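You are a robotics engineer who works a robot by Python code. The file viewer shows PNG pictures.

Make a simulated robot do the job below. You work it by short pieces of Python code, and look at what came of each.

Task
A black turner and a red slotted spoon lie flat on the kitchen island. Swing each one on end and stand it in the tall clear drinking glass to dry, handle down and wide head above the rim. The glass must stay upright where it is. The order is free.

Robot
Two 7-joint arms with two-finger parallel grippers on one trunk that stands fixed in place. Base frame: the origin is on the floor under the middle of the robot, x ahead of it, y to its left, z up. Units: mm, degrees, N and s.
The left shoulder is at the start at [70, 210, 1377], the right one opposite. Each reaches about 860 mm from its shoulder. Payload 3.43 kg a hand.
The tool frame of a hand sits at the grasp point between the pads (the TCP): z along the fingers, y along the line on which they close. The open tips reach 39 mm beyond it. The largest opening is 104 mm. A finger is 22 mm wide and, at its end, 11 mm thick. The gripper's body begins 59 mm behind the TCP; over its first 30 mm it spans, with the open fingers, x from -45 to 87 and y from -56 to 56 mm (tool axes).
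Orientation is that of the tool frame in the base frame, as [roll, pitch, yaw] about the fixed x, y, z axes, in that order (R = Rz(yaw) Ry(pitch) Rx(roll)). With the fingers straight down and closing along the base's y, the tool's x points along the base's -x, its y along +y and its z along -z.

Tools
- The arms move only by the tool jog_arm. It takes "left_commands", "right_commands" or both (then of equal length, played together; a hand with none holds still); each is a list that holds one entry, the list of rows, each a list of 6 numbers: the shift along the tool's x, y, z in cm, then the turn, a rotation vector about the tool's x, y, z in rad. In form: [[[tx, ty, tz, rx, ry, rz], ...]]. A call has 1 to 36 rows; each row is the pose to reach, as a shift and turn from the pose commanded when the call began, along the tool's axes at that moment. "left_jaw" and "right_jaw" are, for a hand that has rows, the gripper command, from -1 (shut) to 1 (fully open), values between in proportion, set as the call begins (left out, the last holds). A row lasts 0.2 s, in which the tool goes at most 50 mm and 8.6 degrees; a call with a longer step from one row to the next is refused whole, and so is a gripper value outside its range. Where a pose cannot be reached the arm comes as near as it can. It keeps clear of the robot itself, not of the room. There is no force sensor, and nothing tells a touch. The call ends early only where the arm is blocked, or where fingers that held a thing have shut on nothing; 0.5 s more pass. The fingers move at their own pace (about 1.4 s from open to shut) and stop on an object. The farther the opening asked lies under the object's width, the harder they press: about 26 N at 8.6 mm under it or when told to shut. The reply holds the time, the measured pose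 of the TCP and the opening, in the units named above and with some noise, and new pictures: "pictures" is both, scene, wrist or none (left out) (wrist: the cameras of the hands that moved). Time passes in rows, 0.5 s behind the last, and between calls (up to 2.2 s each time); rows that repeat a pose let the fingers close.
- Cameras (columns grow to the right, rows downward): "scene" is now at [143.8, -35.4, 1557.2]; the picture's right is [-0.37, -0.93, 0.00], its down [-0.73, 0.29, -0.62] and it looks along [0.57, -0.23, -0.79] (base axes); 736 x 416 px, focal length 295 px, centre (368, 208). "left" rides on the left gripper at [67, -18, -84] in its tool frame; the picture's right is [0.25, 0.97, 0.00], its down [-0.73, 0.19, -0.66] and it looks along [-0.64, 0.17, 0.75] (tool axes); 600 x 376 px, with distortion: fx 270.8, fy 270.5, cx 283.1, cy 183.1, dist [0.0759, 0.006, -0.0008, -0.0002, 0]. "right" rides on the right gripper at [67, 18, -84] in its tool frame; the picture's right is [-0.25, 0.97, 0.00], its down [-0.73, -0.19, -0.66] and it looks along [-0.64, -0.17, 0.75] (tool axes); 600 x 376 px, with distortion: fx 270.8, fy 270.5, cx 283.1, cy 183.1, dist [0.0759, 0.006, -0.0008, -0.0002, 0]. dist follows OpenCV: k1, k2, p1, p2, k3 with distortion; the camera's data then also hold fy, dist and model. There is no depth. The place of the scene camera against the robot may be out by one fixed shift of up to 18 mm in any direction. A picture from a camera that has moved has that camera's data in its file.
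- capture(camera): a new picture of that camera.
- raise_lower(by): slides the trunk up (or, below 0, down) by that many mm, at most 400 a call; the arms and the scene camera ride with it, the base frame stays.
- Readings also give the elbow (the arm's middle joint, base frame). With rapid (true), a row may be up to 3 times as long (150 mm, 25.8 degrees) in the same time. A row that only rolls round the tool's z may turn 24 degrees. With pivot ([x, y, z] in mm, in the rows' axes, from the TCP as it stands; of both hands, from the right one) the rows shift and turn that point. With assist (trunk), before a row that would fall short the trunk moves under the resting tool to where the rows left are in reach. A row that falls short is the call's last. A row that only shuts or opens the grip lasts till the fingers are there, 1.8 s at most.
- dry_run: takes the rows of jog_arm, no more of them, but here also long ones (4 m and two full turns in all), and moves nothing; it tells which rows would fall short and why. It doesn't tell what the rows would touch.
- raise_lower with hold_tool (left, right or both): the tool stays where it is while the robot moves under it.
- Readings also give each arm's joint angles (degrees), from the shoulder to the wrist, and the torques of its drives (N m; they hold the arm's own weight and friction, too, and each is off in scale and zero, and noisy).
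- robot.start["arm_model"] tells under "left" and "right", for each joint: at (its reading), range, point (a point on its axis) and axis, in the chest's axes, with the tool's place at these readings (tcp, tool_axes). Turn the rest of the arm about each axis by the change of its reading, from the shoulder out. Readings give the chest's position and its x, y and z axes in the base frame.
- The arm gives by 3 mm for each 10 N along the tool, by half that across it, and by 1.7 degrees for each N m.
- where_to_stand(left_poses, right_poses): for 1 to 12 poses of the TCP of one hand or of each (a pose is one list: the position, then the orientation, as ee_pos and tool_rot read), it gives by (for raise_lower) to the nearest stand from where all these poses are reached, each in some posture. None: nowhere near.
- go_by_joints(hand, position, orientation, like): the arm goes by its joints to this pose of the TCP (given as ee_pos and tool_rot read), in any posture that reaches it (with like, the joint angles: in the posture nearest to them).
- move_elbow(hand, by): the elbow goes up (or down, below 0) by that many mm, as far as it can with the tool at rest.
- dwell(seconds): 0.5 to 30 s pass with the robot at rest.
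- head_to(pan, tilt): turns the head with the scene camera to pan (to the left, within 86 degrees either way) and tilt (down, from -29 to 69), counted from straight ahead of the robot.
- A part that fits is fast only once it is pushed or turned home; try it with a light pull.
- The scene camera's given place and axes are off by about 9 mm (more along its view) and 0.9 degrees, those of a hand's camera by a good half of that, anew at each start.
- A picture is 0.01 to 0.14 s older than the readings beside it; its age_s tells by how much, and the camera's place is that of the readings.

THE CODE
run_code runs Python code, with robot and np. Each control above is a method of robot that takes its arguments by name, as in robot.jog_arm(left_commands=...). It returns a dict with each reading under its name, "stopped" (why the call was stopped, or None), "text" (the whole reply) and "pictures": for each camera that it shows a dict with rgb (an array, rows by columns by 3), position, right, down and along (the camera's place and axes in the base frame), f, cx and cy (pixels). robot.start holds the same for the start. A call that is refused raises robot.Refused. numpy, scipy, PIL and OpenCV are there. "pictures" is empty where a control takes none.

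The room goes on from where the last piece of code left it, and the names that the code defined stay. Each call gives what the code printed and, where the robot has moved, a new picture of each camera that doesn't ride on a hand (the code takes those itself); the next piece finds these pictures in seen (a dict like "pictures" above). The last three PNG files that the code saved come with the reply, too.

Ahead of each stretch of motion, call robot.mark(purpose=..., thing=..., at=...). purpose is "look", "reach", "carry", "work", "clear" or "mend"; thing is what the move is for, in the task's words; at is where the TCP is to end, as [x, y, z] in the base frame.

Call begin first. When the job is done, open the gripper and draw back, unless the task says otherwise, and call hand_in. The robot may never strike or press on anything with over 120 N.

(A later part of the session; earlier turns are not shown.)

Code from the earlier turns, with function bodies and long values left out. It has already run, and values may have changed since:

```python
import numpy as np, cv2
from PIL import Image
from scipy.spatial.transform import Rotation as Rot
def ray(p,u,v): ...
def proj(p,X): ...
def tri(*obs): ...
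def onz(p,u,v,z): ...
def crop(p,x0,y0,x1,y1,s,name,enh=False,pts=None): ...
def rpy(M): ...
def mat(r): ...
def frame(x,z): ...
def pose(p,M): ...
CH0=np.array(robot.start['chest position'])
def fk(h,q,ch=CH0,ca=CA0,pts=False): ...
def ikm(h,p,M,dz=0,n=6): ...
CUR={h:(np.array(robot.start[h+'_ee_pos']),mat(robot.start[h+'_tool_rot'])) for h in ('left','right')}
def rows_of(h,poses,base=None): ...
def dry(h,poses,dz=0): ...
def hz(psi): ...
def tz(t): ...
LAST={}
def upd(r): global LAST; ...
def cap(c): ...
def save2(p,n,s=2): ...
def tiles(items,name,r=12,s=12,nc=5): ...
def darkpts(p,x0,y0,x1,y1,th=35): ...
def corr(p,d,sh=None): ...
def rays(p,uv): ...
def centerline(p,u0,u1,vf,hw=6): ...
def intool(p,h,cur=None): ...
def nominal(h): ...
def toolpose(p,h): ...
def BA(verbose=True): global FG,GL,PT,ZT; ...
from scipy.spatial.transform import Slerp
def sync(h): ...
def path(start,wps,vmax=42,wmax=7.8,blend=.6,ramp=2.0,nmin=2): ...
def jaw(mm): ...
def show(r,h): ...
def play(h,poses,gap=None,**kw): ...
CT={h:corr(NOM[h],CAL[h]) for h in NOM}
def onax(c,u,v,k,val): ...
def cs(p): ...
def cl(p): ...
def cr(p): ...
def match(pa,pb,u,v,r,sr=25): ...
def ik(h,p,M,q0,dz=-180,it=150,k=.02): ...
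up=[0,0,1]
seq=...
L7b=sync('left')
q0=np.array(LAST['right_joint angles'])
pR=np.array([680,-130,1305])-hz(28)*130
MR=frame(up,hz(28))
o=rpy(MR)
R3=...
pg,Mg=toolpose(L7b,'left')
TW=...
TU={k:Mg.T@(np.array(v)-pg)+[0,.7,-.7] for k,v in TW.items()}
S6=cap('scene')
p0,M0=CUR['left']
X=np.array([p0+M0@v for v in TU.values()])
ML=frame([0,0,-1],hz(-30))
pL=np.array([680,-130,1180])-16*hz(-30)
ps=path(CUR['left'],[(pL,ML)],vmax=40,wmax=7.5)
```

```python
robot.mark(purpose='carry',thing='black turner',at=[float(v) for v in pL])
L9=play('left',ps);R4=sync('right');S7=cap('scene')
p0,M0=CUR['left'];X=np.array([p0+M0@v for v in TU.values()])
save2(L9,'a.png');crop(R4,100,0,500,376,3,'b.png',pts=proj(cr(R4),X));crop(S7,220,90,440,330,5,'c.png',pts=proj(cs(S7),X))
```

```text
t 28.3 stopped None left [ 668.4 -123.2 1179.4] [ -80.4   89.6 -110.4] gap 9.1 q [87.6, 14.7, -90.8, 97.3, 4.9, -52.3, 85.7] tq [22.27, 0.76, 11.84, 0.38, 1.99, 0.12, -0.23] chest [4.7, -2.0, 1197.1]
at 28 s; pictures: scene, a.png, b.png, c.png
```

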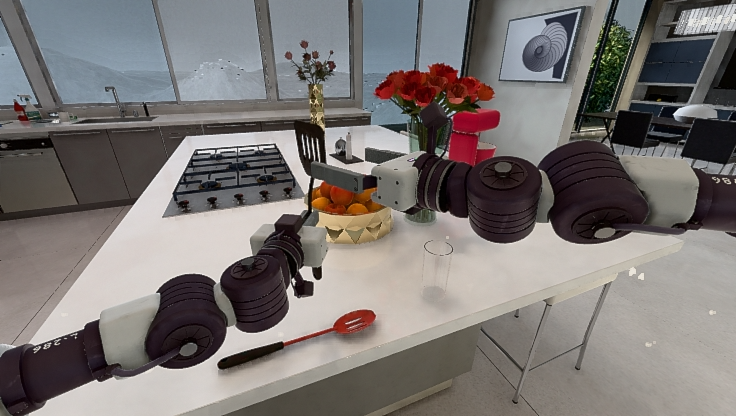

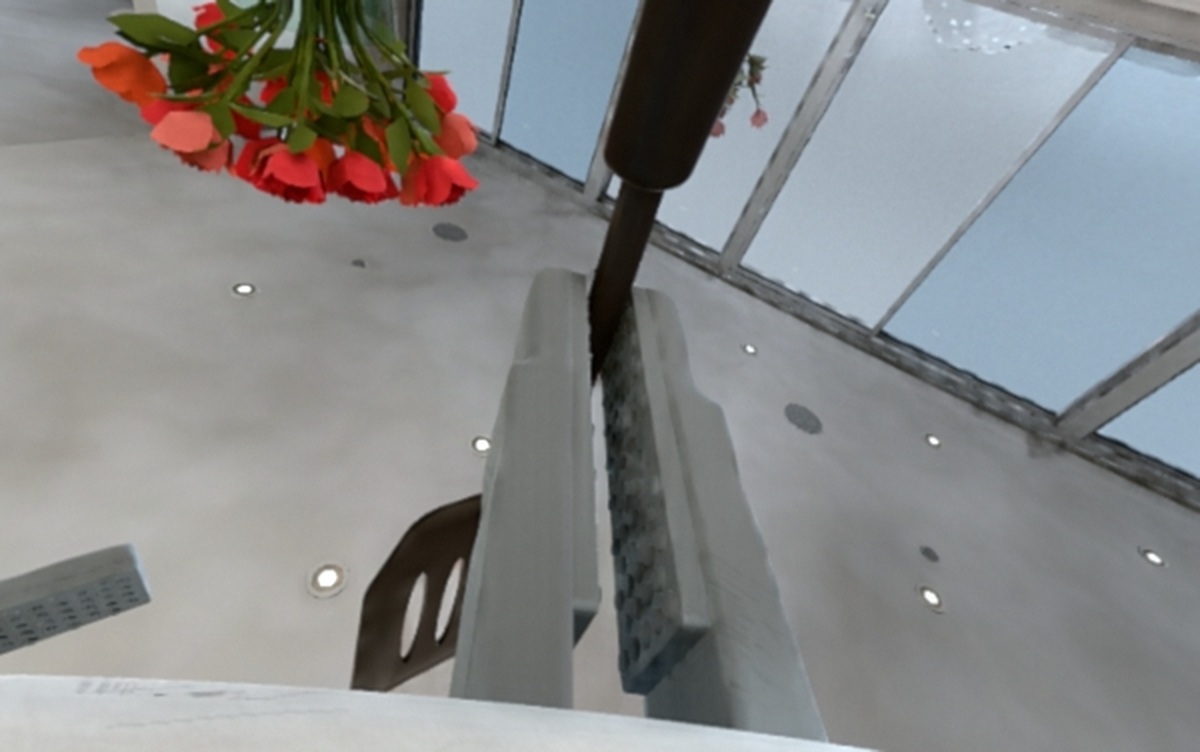

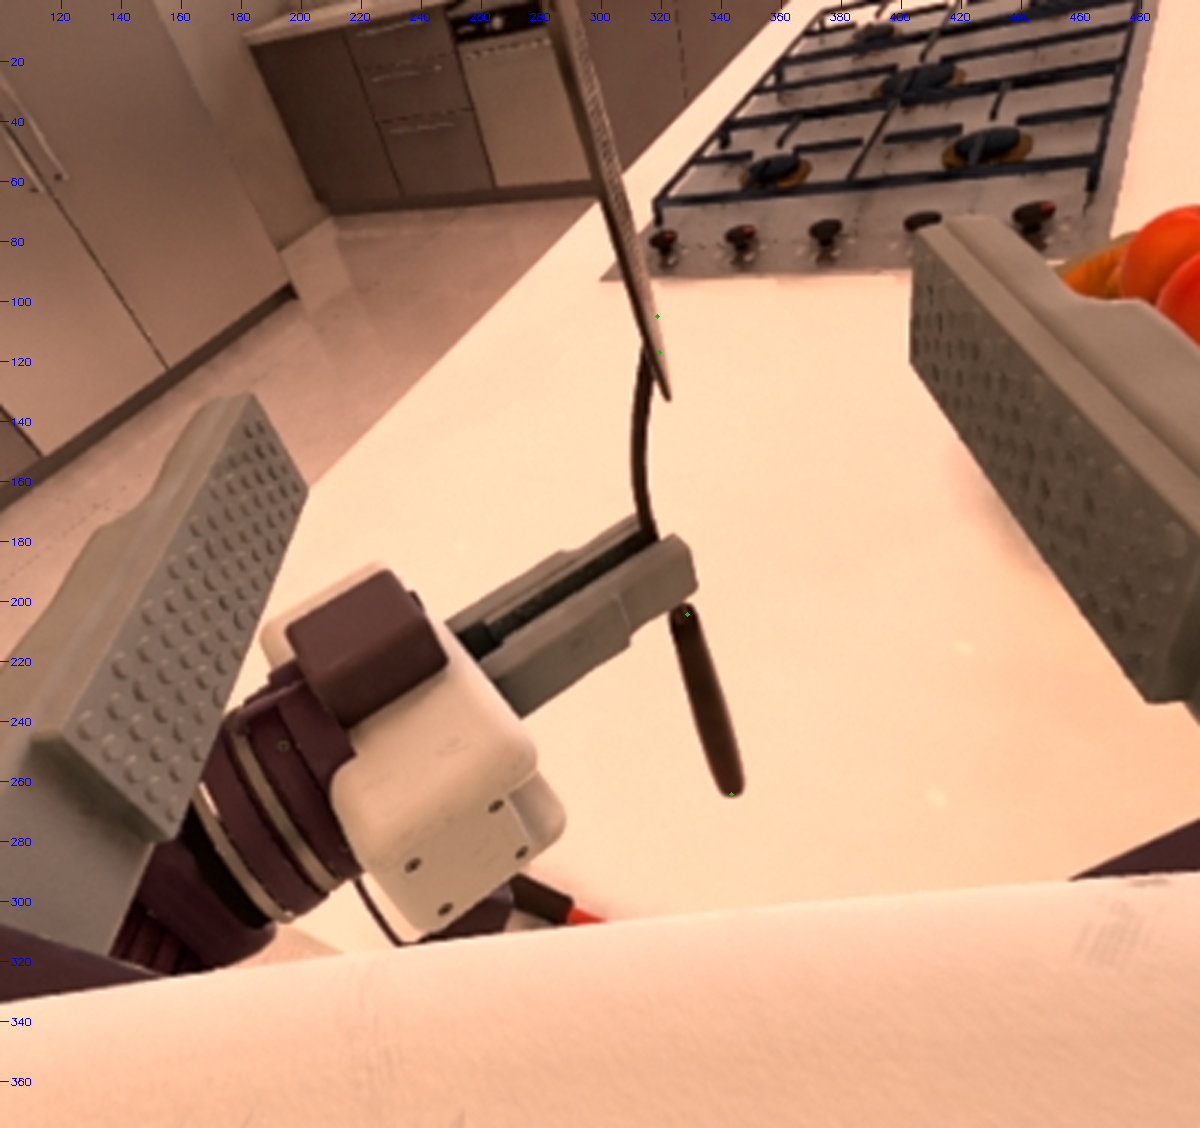

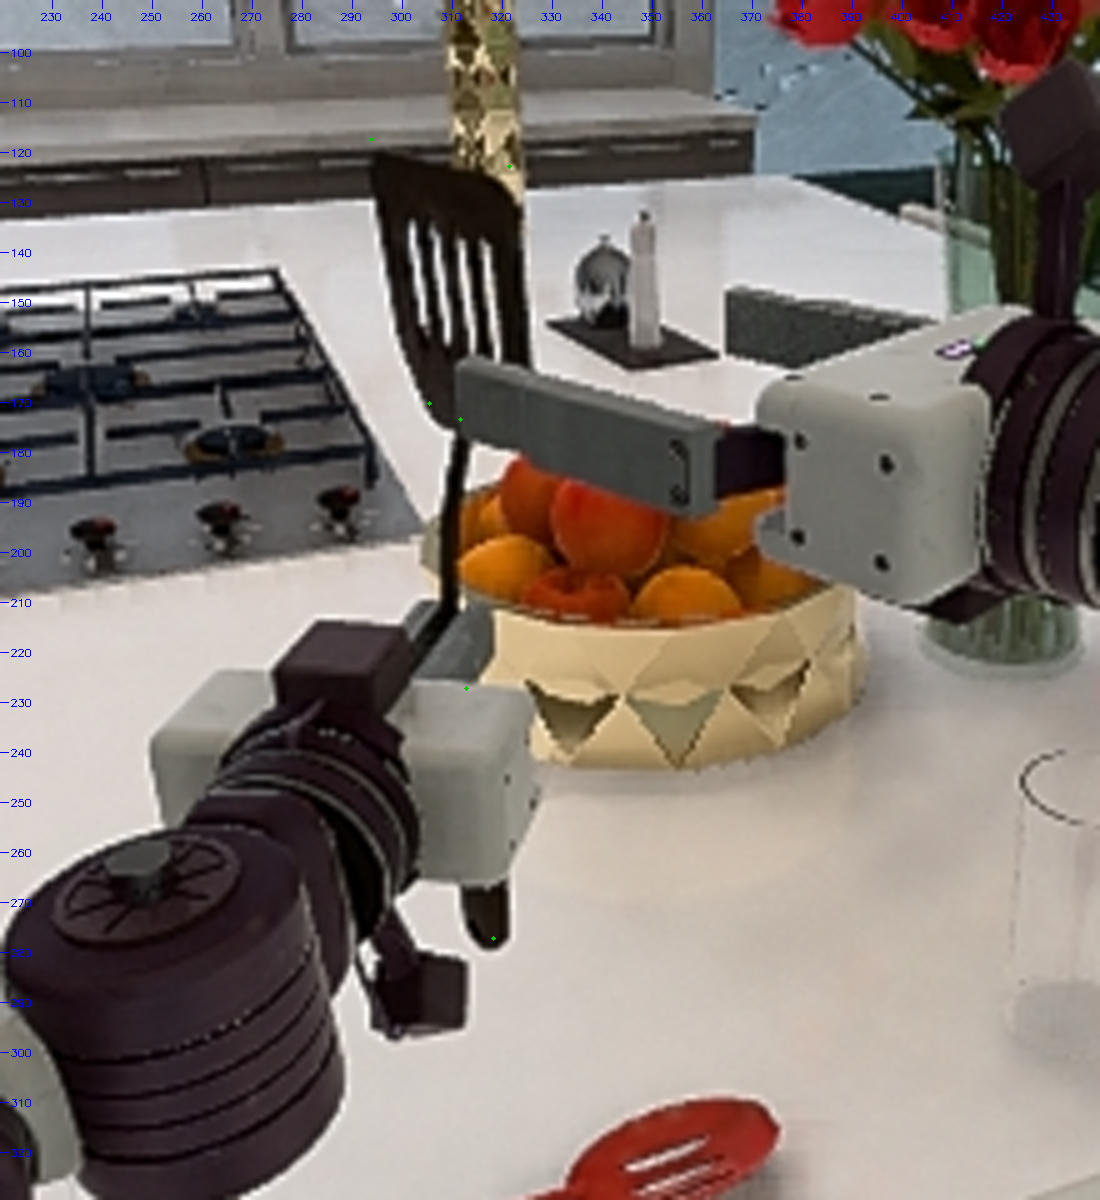

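```python
pr,Mr=CUR['right']
for k,x in zip(TU,X):print(k,(Mr.T@(x-pr)).round(1))
im=np.clip(R4['rgb'][0:145,270:340].astype(float)*1.8,0,255).astype(np.uint8);q=dict(R4);q['rgb']=np.clip(R4['rgb'].astype(float)*1.6,0,255).astype(np.uint8);crop(q,260,0,350,145,8,'a.png')
for u,v,z in[(286.3,5,91),(293,35,91),(300.5,62,91),(311,98,92),(322,132,106),(291.5,5,161),(301,38,161),(310,70,160),(318,103,146)]:print(u,v,onax(CT['right'],u,v,2,z).round(1))
```

```text
end [-278.9    9.6  131.4]
h2 [-157.4    7.5  132.8]
neck [-49.2  15.3 133.2]
c1 [ 47.7   8.7 161.3]
c2 [45.4  8.9 91. ]
c3 [-47.3  16.8 152.3]
286.3 5 [41.1  8.2 91. ]
293 35 [26.9  8.5 91. ]
300.5 62 [11.9  9.7 91. ]
311 98 [-12.1  11.8  92. ]
322 132 [-47.8  14.9 106. ]
291.5 5 [ 30.1   9.7 161. ]
301 38 [  7.4  12.2 161. ]
310 70 [-18.   14.7 160. ]
318 103 [-42.3  16.3 146. ]
at 28 s; pictures: a.png
```

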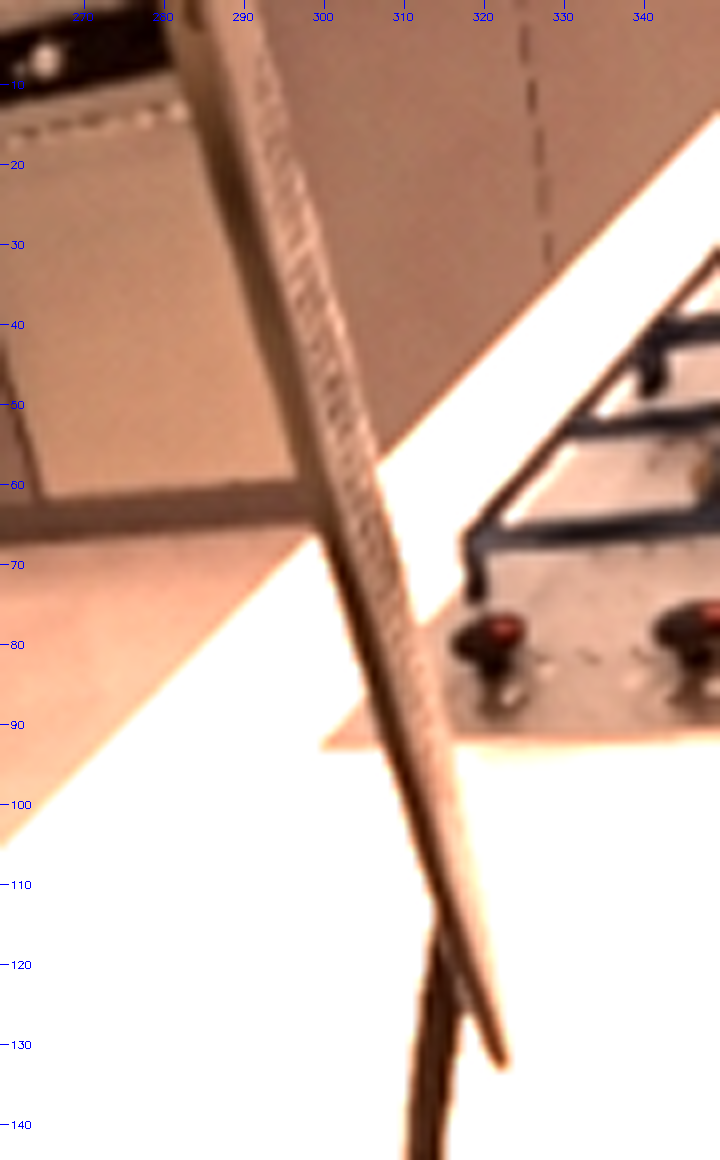

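```python
MH=Mr@frame([1,-.085,0],[0,.015,1]);pH=pr+Mr@[-5,10.7,125]
ps=path(CUR['right'],[(pH-MH[:,2]*70,MH),(pH,MH)],vmax=30,ramp=1.8);print(len(ps),dry('right',ps)['text'],pH)
robot.mark(purpose='reach',thing='black turner',at=[float(v) for v in pH])
R5=play('right',ps,gap=26);L10=cap('left');save2(R5,'a.png');save2(L10,'b.png')
```

```text
7 every row is in reach [ 679.33577783 -141.40705317 1300.31564624]
t 30.2 stopped None right [ 679.6 -141.4 1301.2] [ 87.6 -85.4 119.6] gap 26.0 q [126.5, 46.3, -120.8, 107.1, -1.4, -26.5, -69.9] tq [16.52, -5.49, 8.04, -3.76, 2.06, -0.5, 0.12] chest [5.1, -1.8, 1197.0]
at 30 s; pictures: scene, a.png, b.png
```

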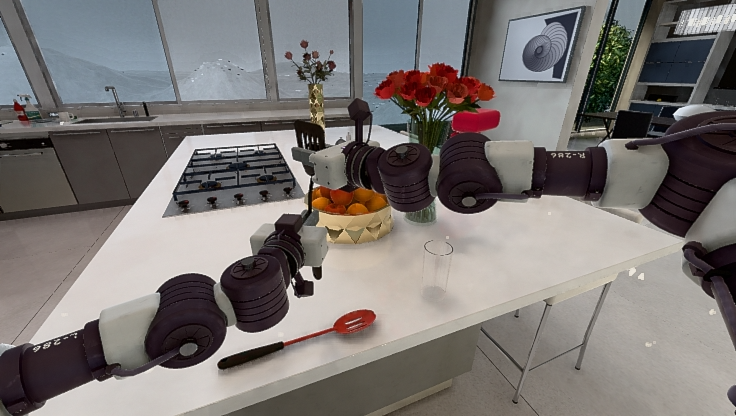

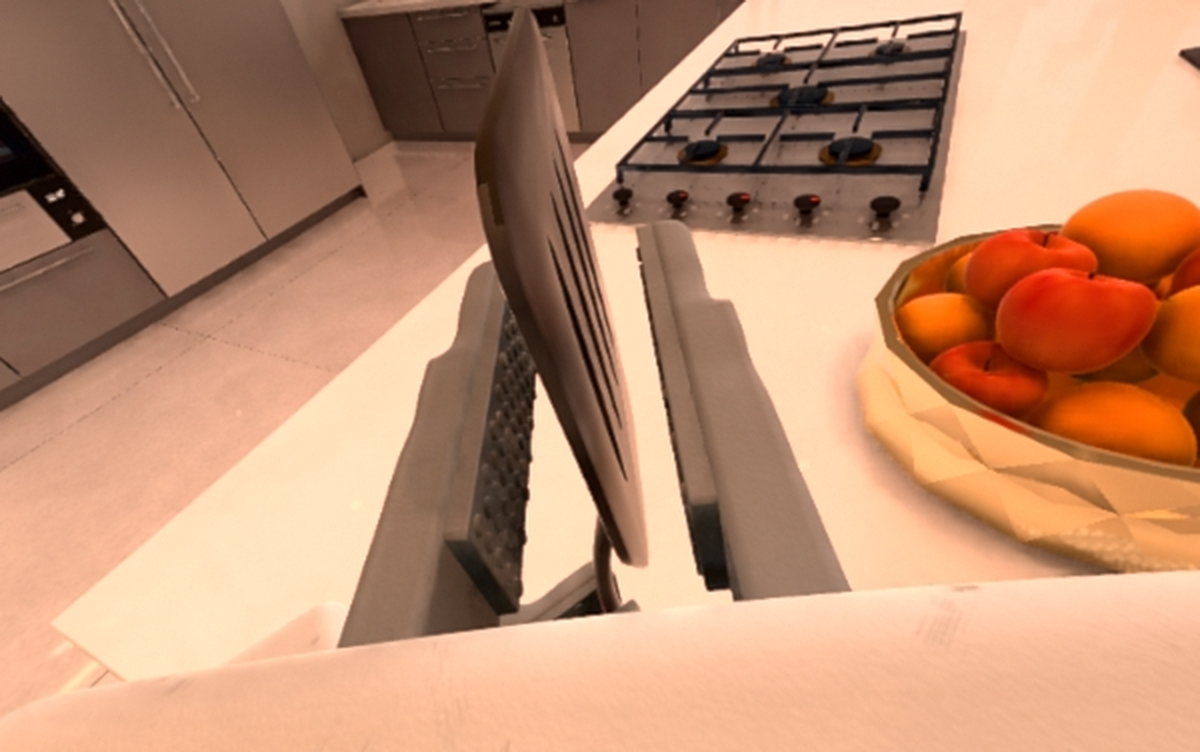

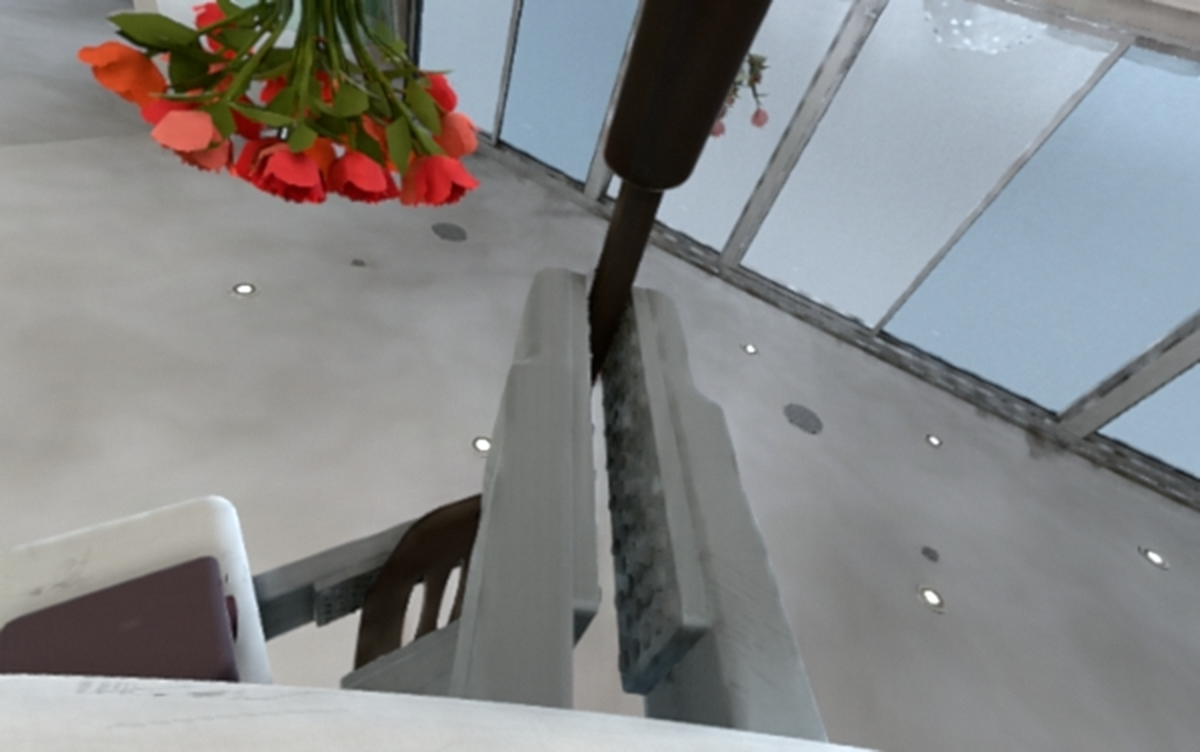

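```python
ys=[]
for u,v,z in[(247,125,-33),(270,185,-33),(299,252,-32),(262,5,36),(293,110,36)]:
    a=onax(CT['right'],u,v,2,z);ys.append(a[1]);print(a.round(1))
dy=float(np.mean(ys[1:3]));print(dy)
pr,Mr=CUR['right']
if abs(dy)<4:
    R6=play('right',[(pr+Mr@[0,dy*.7,0],Mr)],gap=0);L11=cap('left');save2(R6,'a.png');save2(L11,'b.png');print(LAST['left_finger_gap'],CUR['left'][0])
```

```text
[ 41.4  -0.7 -33. ]
[ 24.5  -0.7 -33. ]
[ -5.8  -0.1 -32. ]
[51.2  1.3 36. ]
[ 9.4  3.2 36. ]
-0.40340941811209774
t 31.1 stopped None right [ 680.4 -141.2 1301.4] [ 87.3 -85.2 119.9] gap 2.6 q [126.3, 46.2, -120.9, 107.0, -1.1, -26.6, -70.2] tq [18.27, -6.29, 8.26, -3.14, 2.16, -0.2, 0.15] chest [6.0, -1.0, 1197.3]
9.1 [ 668.69233818 -122.4904963  1178.75450312]
at 31 s; pictures: scene, a.png, b.png
```

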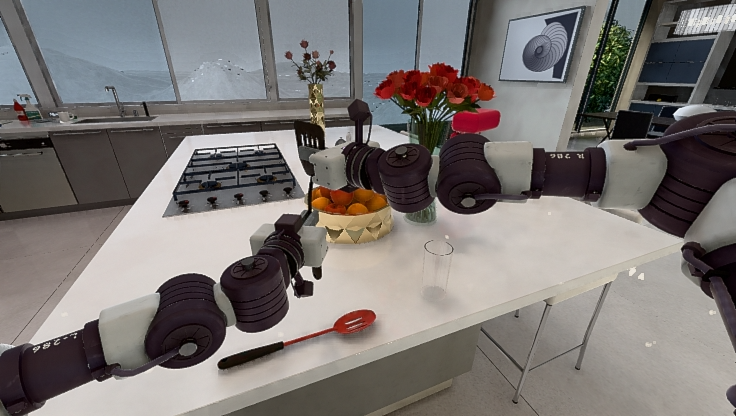

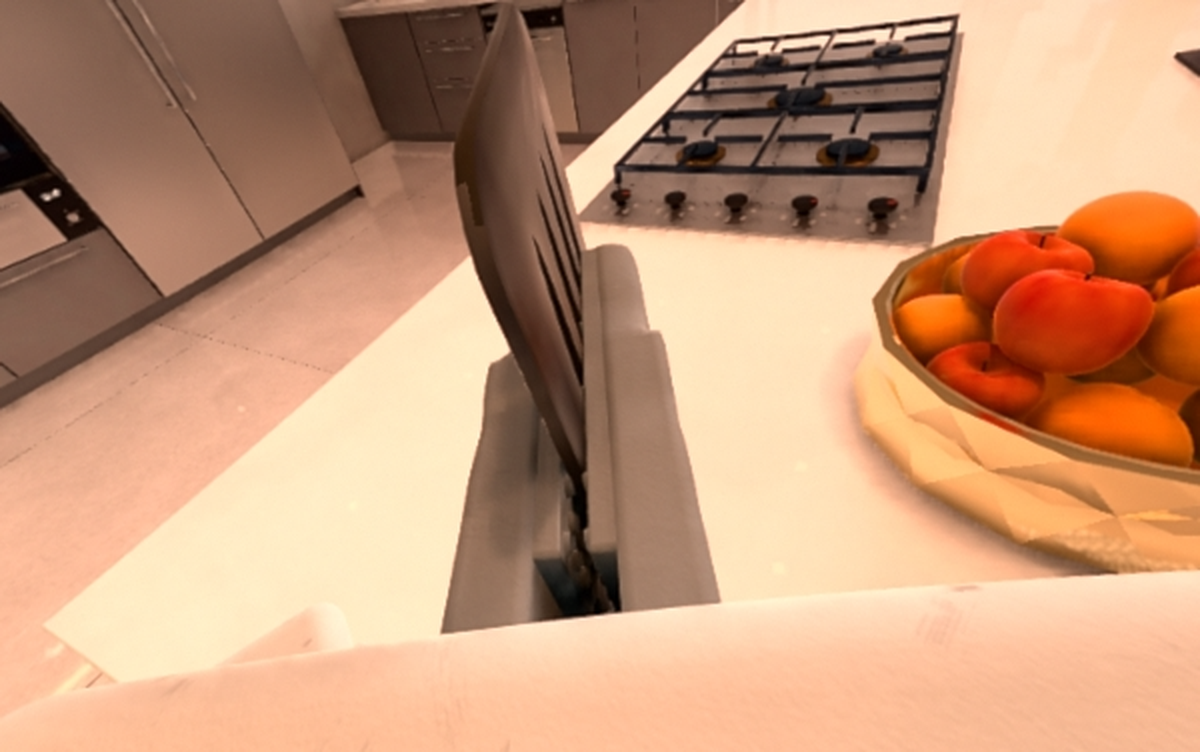

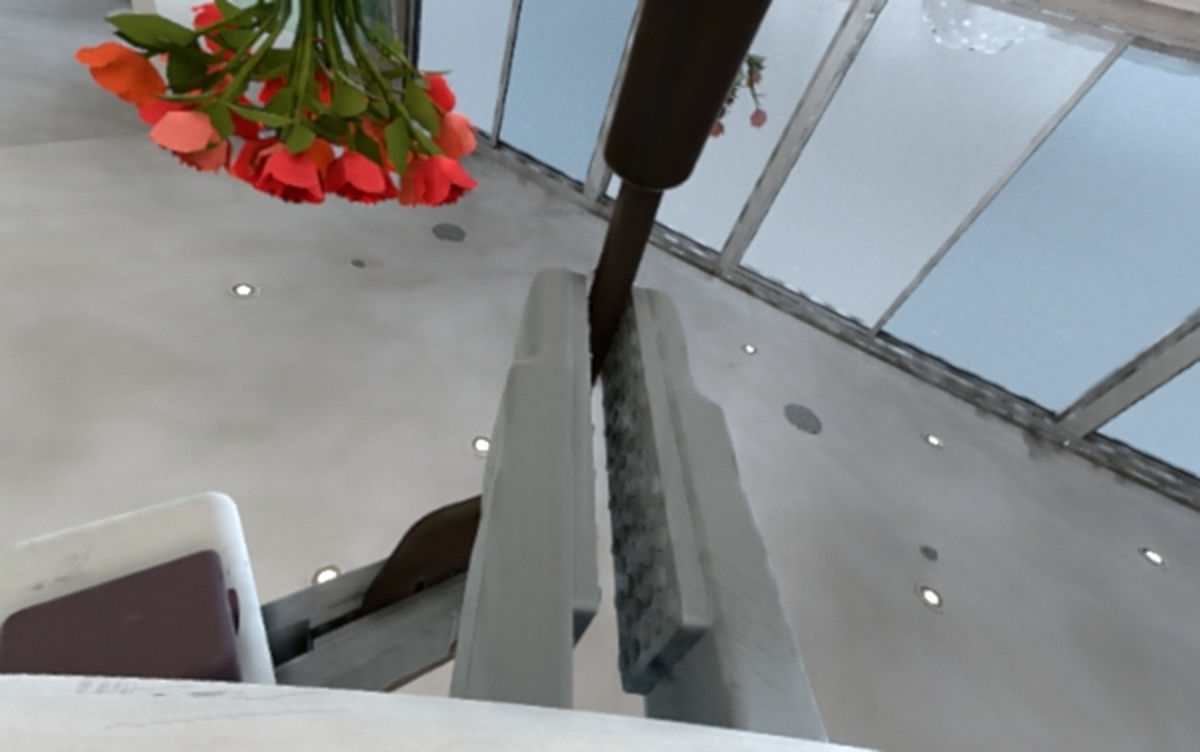

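```python
pl,Ml=CUR['left'];pr,Mr=CUR['right']
TR={k:Mr.T@(pl+Ml@v-pr) for k,v in TU.items()};print({k:v.round(1) for k,v in TR.items()})
def place(E,H,end,psi,lean=0,ldir=0):
    # tool pose that puts tool point E at end, with E->H leaning by lean toward ldir, fingers heading psi
    A=frame(H-E,[0,0,1]);a=(H-E)/np.linalg.norm(H-E);zt=np.array([0,0,1.])-a*a[2];A=frame(a,zt)
    B=cv2.Rodrigues(np.radians(lean)*hz(ldir+90))[0]@frame(up,hz(psi));M=B@A.T
    return np.array(end)-M@E,M
G=GL[:3].copy();PS=40
tg=place(TR['end'],TR['h2'],G+hz(PS-90)*4+[0,0,25],PS)
psR=path(CUR['right'],[(pr+(tg[0]-pr)*[.6,.6,1.1],Slerp([0,1],Rot.from_matrix([Mr,tg[1]]))(.6).as_matrix()),tg],vmax=38,blend=1.2)
Mp=frame([0,1,0],[0,-np.sin(np.radians(35)),-np.cos(np.radians(35))]);pp=np.array([640,70,1135])
psL=path(CUR['left'],[(pl-Ml[:,2]*65,Ml),(pp,Mp)],vmax=36,blend=.7,ramp=1.6)
psL=[CUR['left']]*2+psL;psR=[CUR['right']]*5+psR
n=max(len(psL),len(psR));psL+=[psL[-1]]*(n-len(psL));psR+=[psR[-1]]*(n-len(psR))
d=robot.dry_run(left_commands=[rows_of('left',psL)],right_commands=[rows_of('right',psR)]);print(n,d['text'])
for (a,A),(b,B) in zip(psL,psR):print((b+B@TR['end']).round(),(A.T@(b+B@TR['h2']-a)).round())
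if 'short' not in d['text']:
    robot.mark(purpose='carry',thing='black turner',at=[float(v) for v in tg[0]])
    r=upd(robot.jog_arm(left_commands=[rows_of('left',psL)],right_commands=[rows_of('right',psR)],left_jaw=1))
    L12=sync('left');R7=sync('right');S8=cap('scene');show(r,'left');show(r,'right');save2(L12,'a.png');save2(R7,'b.png')
```

```text
{'end': array([-274.4,  -25.9,    4.3]), 'h2': array([-153.2,  -17.4,    6.3]), 'neck': array([-46.1,  -0.2,   7.3]), 'c1': array([50.8,  1.5, 36. ]), 'c2': array([ 48.8,   2.3, -34.4]), 'c3': array([-44.5,   1.3,  26.5])}
16 every row is in reach
[ 684. -136. 1026.] [32. -2. 19.]
[ 684. -136. 1026.] [32. -2. 19.]
[ 684. -136. 1026.] [31. -2. 29.]
[ 684. -136. 1026.] [31. -3. 60.]
[ 684. -136. 1026.] [26. -6. 83.]
[ 683. -142. 1028.] [ 12. -16.  99.]
[ 682. -168. 1036.] [-17. -39. 122.]
[ 680. -200. 1046.] [-55. -60. 149.]
[ 679. -232. 1056.] [-100.  -73.  175.]
[ 677. -264. 1065.] [-150.  -77.  199.]
[ 675. -296. 1072.] [-205.  -73.  219.]
[ 673. -329. 1076.] [-261.  -61.  234.]
[ 671. -362. 1077.] [-319.  -42.  245.]
[ 669. -395. 1077.] [-378.  -15.  248.]
[ 668. -422. 1076.] [-431.   17.  240.]
[ 667. -428. 1076.] [-444.   27.  235.]
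t 36.9 stopped None left [ 640.    68.7 1134.9] [-179.9   35.    90.2] gap 103.3 q [115.3, 18.0, -111.2, 57.9, -60.2, 52.0, 56.3] tq [23.02, -0.37, 8.17, -2.45, 1.01, 0.37, -0.24] chest [5.8, -1.5, 1197.1]
t 36.9 stopped None right [ 664.2 -441.2 1350.3] [ 76.7 -86.  143. ] gap 2.5 q [127.2, 65.9, -119.3, 65.9, 1.2, 43.2, -78.2] tq [14.9, -11.46, 8.61, -1.85, 2.28, -0.19, 0.12] chest [5.8, -1.5, 1197.1]
at 37 s; pictures: scene, a.png, b.png
```

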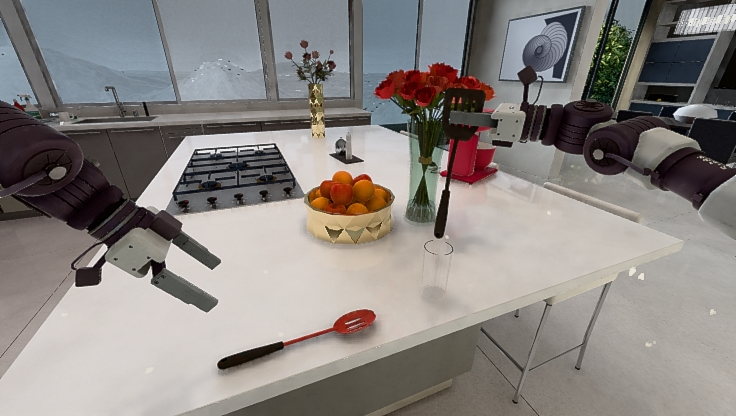

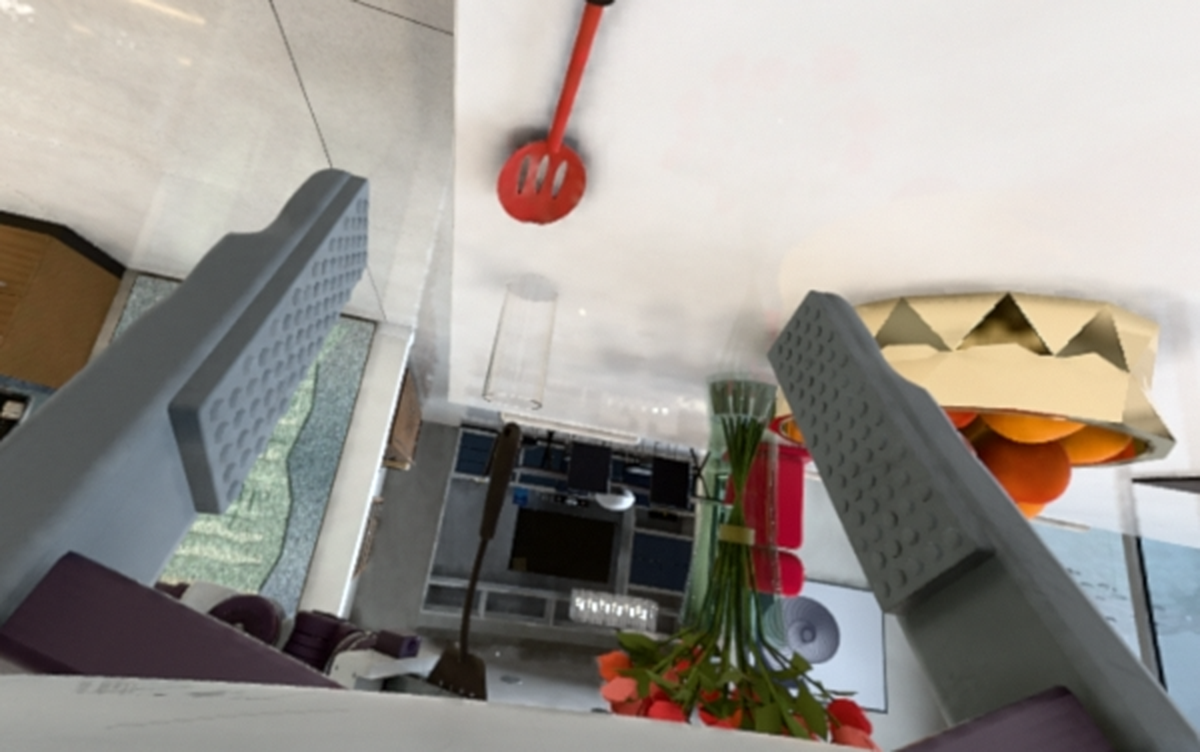

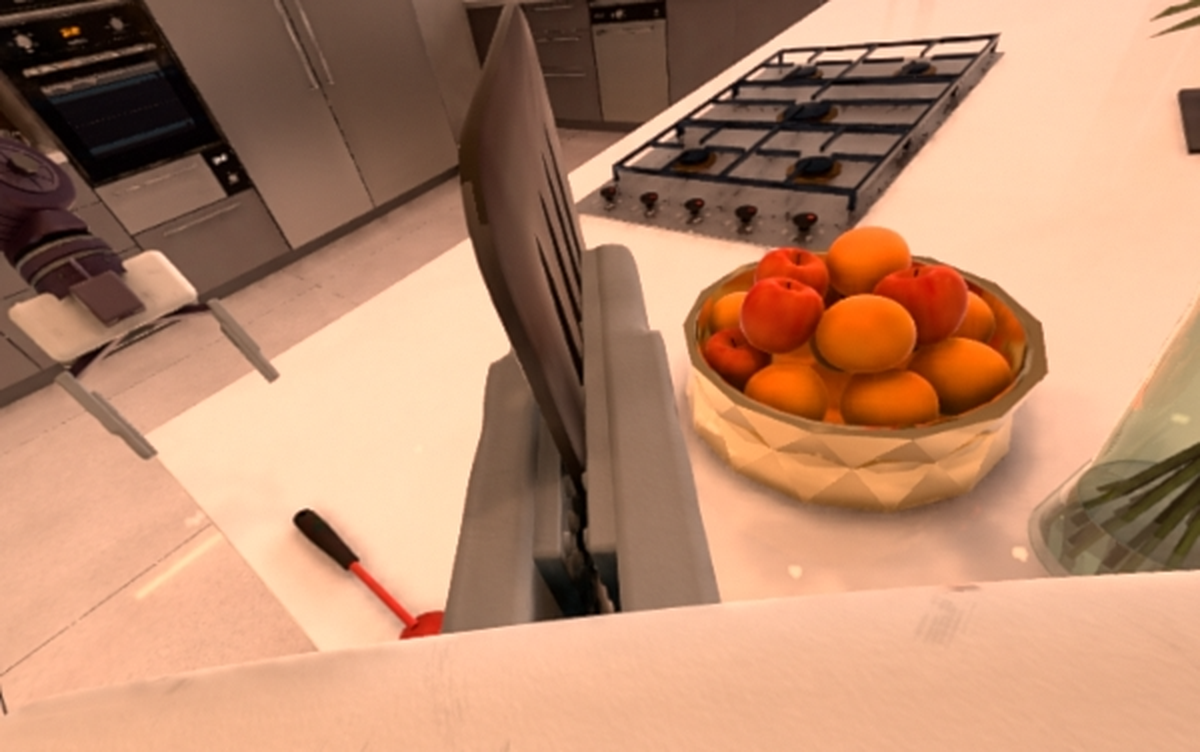

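```python
def ring(z,r=None,n=16,c=None):
    a=np.linspace(0,2*np.pi,n,endpoint=False);r=r or GL[3];c=G if c is None else c
    return np.c_[c[0]+r*np.cos(a),c[1]+r*np.sin(a),np.full(n,z)]
def glassviews(Sx,Lx,extra=None,rings=True):
    X=np.vstack(([ring(G[2]),ring(911)] if rings else [G[None]])+([extra] if extra is not None else []))
    crop(Sx,400,160,480,310,7,'a.png',pts=proj(cs(Sx),X));crop(Lx,215,125,305,290,7,'b.png',pts=proj(cl(Lx),X))
    A=Image.open('a.png');B=Image.open('b.png');C=Image.new('RGB',(A.width+B.width,max(A.height,B.height)));C.paste(A,(0,0));C.paste(B,(A.width,0));C.save('g.png')
    import os;os.remove('a.png');os.remove('b.png')
pr,Mr=CUR['right'];X=np.array([pr+Mr@TR[k] for k in('end','h2','neck')]);print(X)
glassviews(S8,L12,X)
```

```text
[[ 666.39671003 -430.13302742 1074.84345095]
 [ 666.55532851 -430.27517565 1196.36684225]
 [ 672.34022784 -438.31884947 1304.41763703]]
at 37 s; pictures: g.png
```

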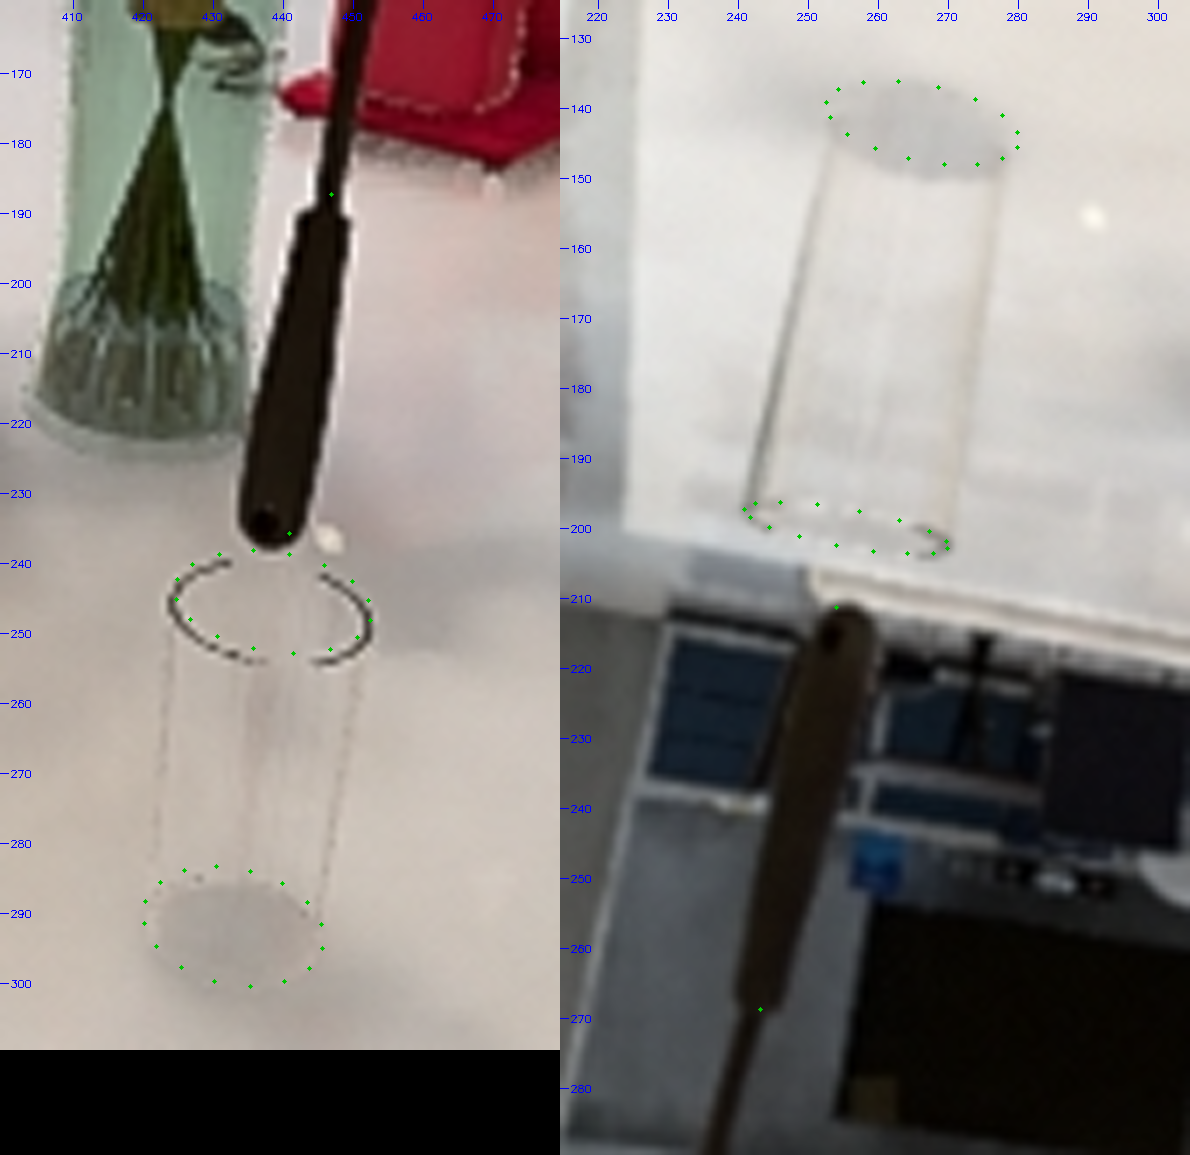

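```python
def meas(Sx,Lx,s,l): return tri((cs(Sx),s[0]+.2,s[1]-1.4),(cl(Lx),l[0]-.1,l[1]-.3))
e,_=meas(S8,L12,(438.2,237.6),(256,210.8));h,_2=meas(S8,L12,(446,189.7),(242.8,268.6));print(e,_,h,_2,G)
TR['end']=Mr.T@(e-pr);TR['h2']=Mr.T@(h-pr)
LD=PS-90;B0=np.r_[G[:2],0]
w1=place(TR['end'],TR['h2'],B0+hz(LD)*4+[0,0,1000],PS,2.5,LD)
w2=place(TR['end'],TR['h2'],B0+hz(LD)*7+[0,0,932],PS,6.8,LD)
w3=place(TR['end'],TR['h2'],B0+hz(LD)*7+[0,0,920],PS,7.3,LD)
ps=path(CUR['right'],[w1,w2,(*w3,9)],vmax=22,ramp=1.8);print(len(ps),dry('right',ps)['text'],w3[0])
robot.mark(purpose='carry',thing='black turner',at=[float(v) for v in w3[0]])
R8=play('right',ps);S9=cap('scene');L13=cap('left')
pr,Mr=CUR['right'];X=np.array([pr+Mr@TR[k] for k in('end','h2')]);print(X-B0)
glassviews(S9,L13,X)
```

```text
[ 669.6 -425.7 1072.9] [0.3, 0.3] [ 665.1 -427.6 1195.2] [0.4, 0.4] [ 664.72196438 -425.32000511 1050.65456805]
11 every row is in reach [ 696.72477845 -468.78793672 1193.89817153]
t 40.2 stopped None right [ 695.7 -466.8 1197.5] [-112.3  -85.5  -27.3] gap 2.5 q [98.7, 63.9, -108.8, 55.0, 15.3, 49.0, -73.6] tq [17.94, -2.47, 6.77, -1.36, 2.03, -0.32, 0.04] chest [5.9, -2.4, 1197.4]
[[   1.35925225   -4.57654821  923.66069574]
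 [  12.27717471  -15.97330342 1045.03640558]]
at 40 s; pictures: scene, g.png
```

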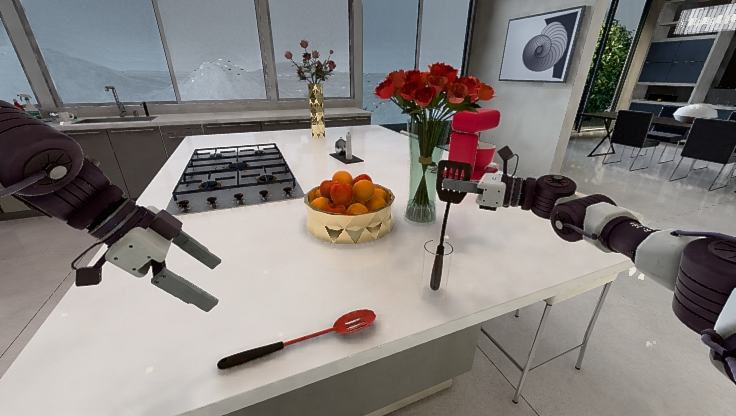

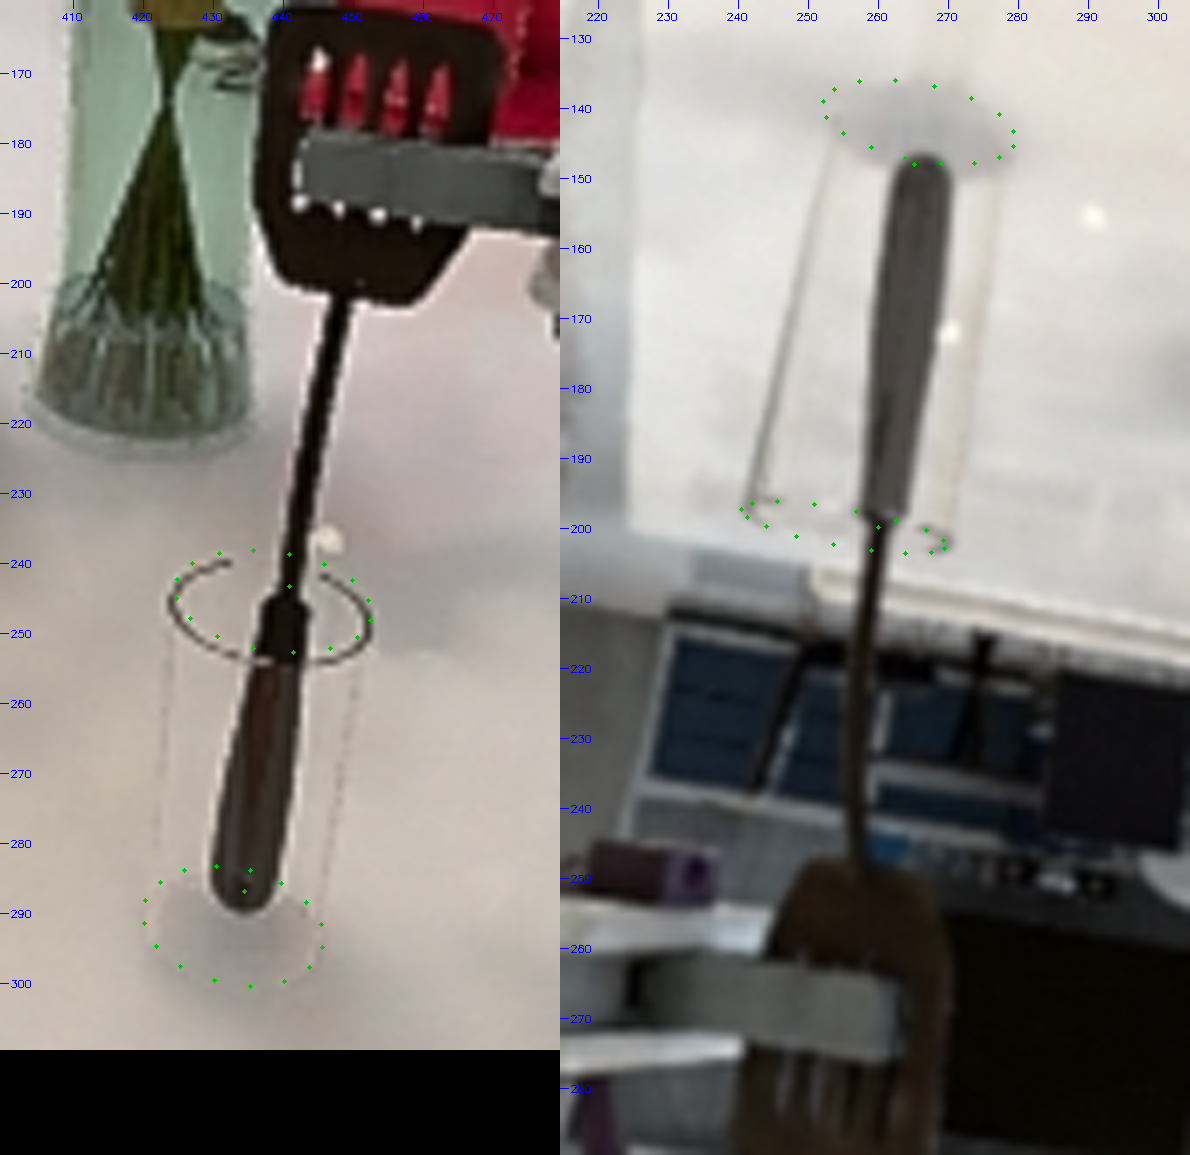

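```python
e,_=meas(S9,L13,(434.3,289.5),(266.5,146.4));print(e-B0,_)
p1=pr+hz(LD)*2+[0,0,-3.5]
play('right',[(pr+(p1-pr)*.6,Mr),(p1,Mr)])
robot.mark(purpose='clear',thing='black turner',at=[float(v) for v in p1-Mr[:,2]*90])
R9=play('right',[CUR['right']],gap=50);S10=cap('scene');L14=cap('left');glassviews(S10,L14);save2(R9,'c.png')
```

```text
[  3.47803562  -6.87999489 917.2       ] [0.0, 0.0]
t 41.0 stopped None right [ 697.7 -467.1 1191.7] [-113.7  -85.5  -25.8] gap 2.5 q [97.8, 63.6, -108.3, 54.1, 15.8, 49.3, -73.5] tq [16.59, -3.28, 7.47, -1.91, 2.2, -0.18, 0.12] chest [5.9, -2.4, 1197.4]
t 42.0 stopped None right [ 697.3 -469.1 1191.3] [-110.7  -85.9  -28.8] gap 49.6 q [97.5, 63.6, -108.0, 54.0, 16.1, 49.4, -73.6] tq [17.19, -3.25, 7.37, -1.47, 1.89, -0.14, 0.01] chest [5.8, -2.4, 1197.4]
at 42 s; pictures: scene, g.png, c.png
```

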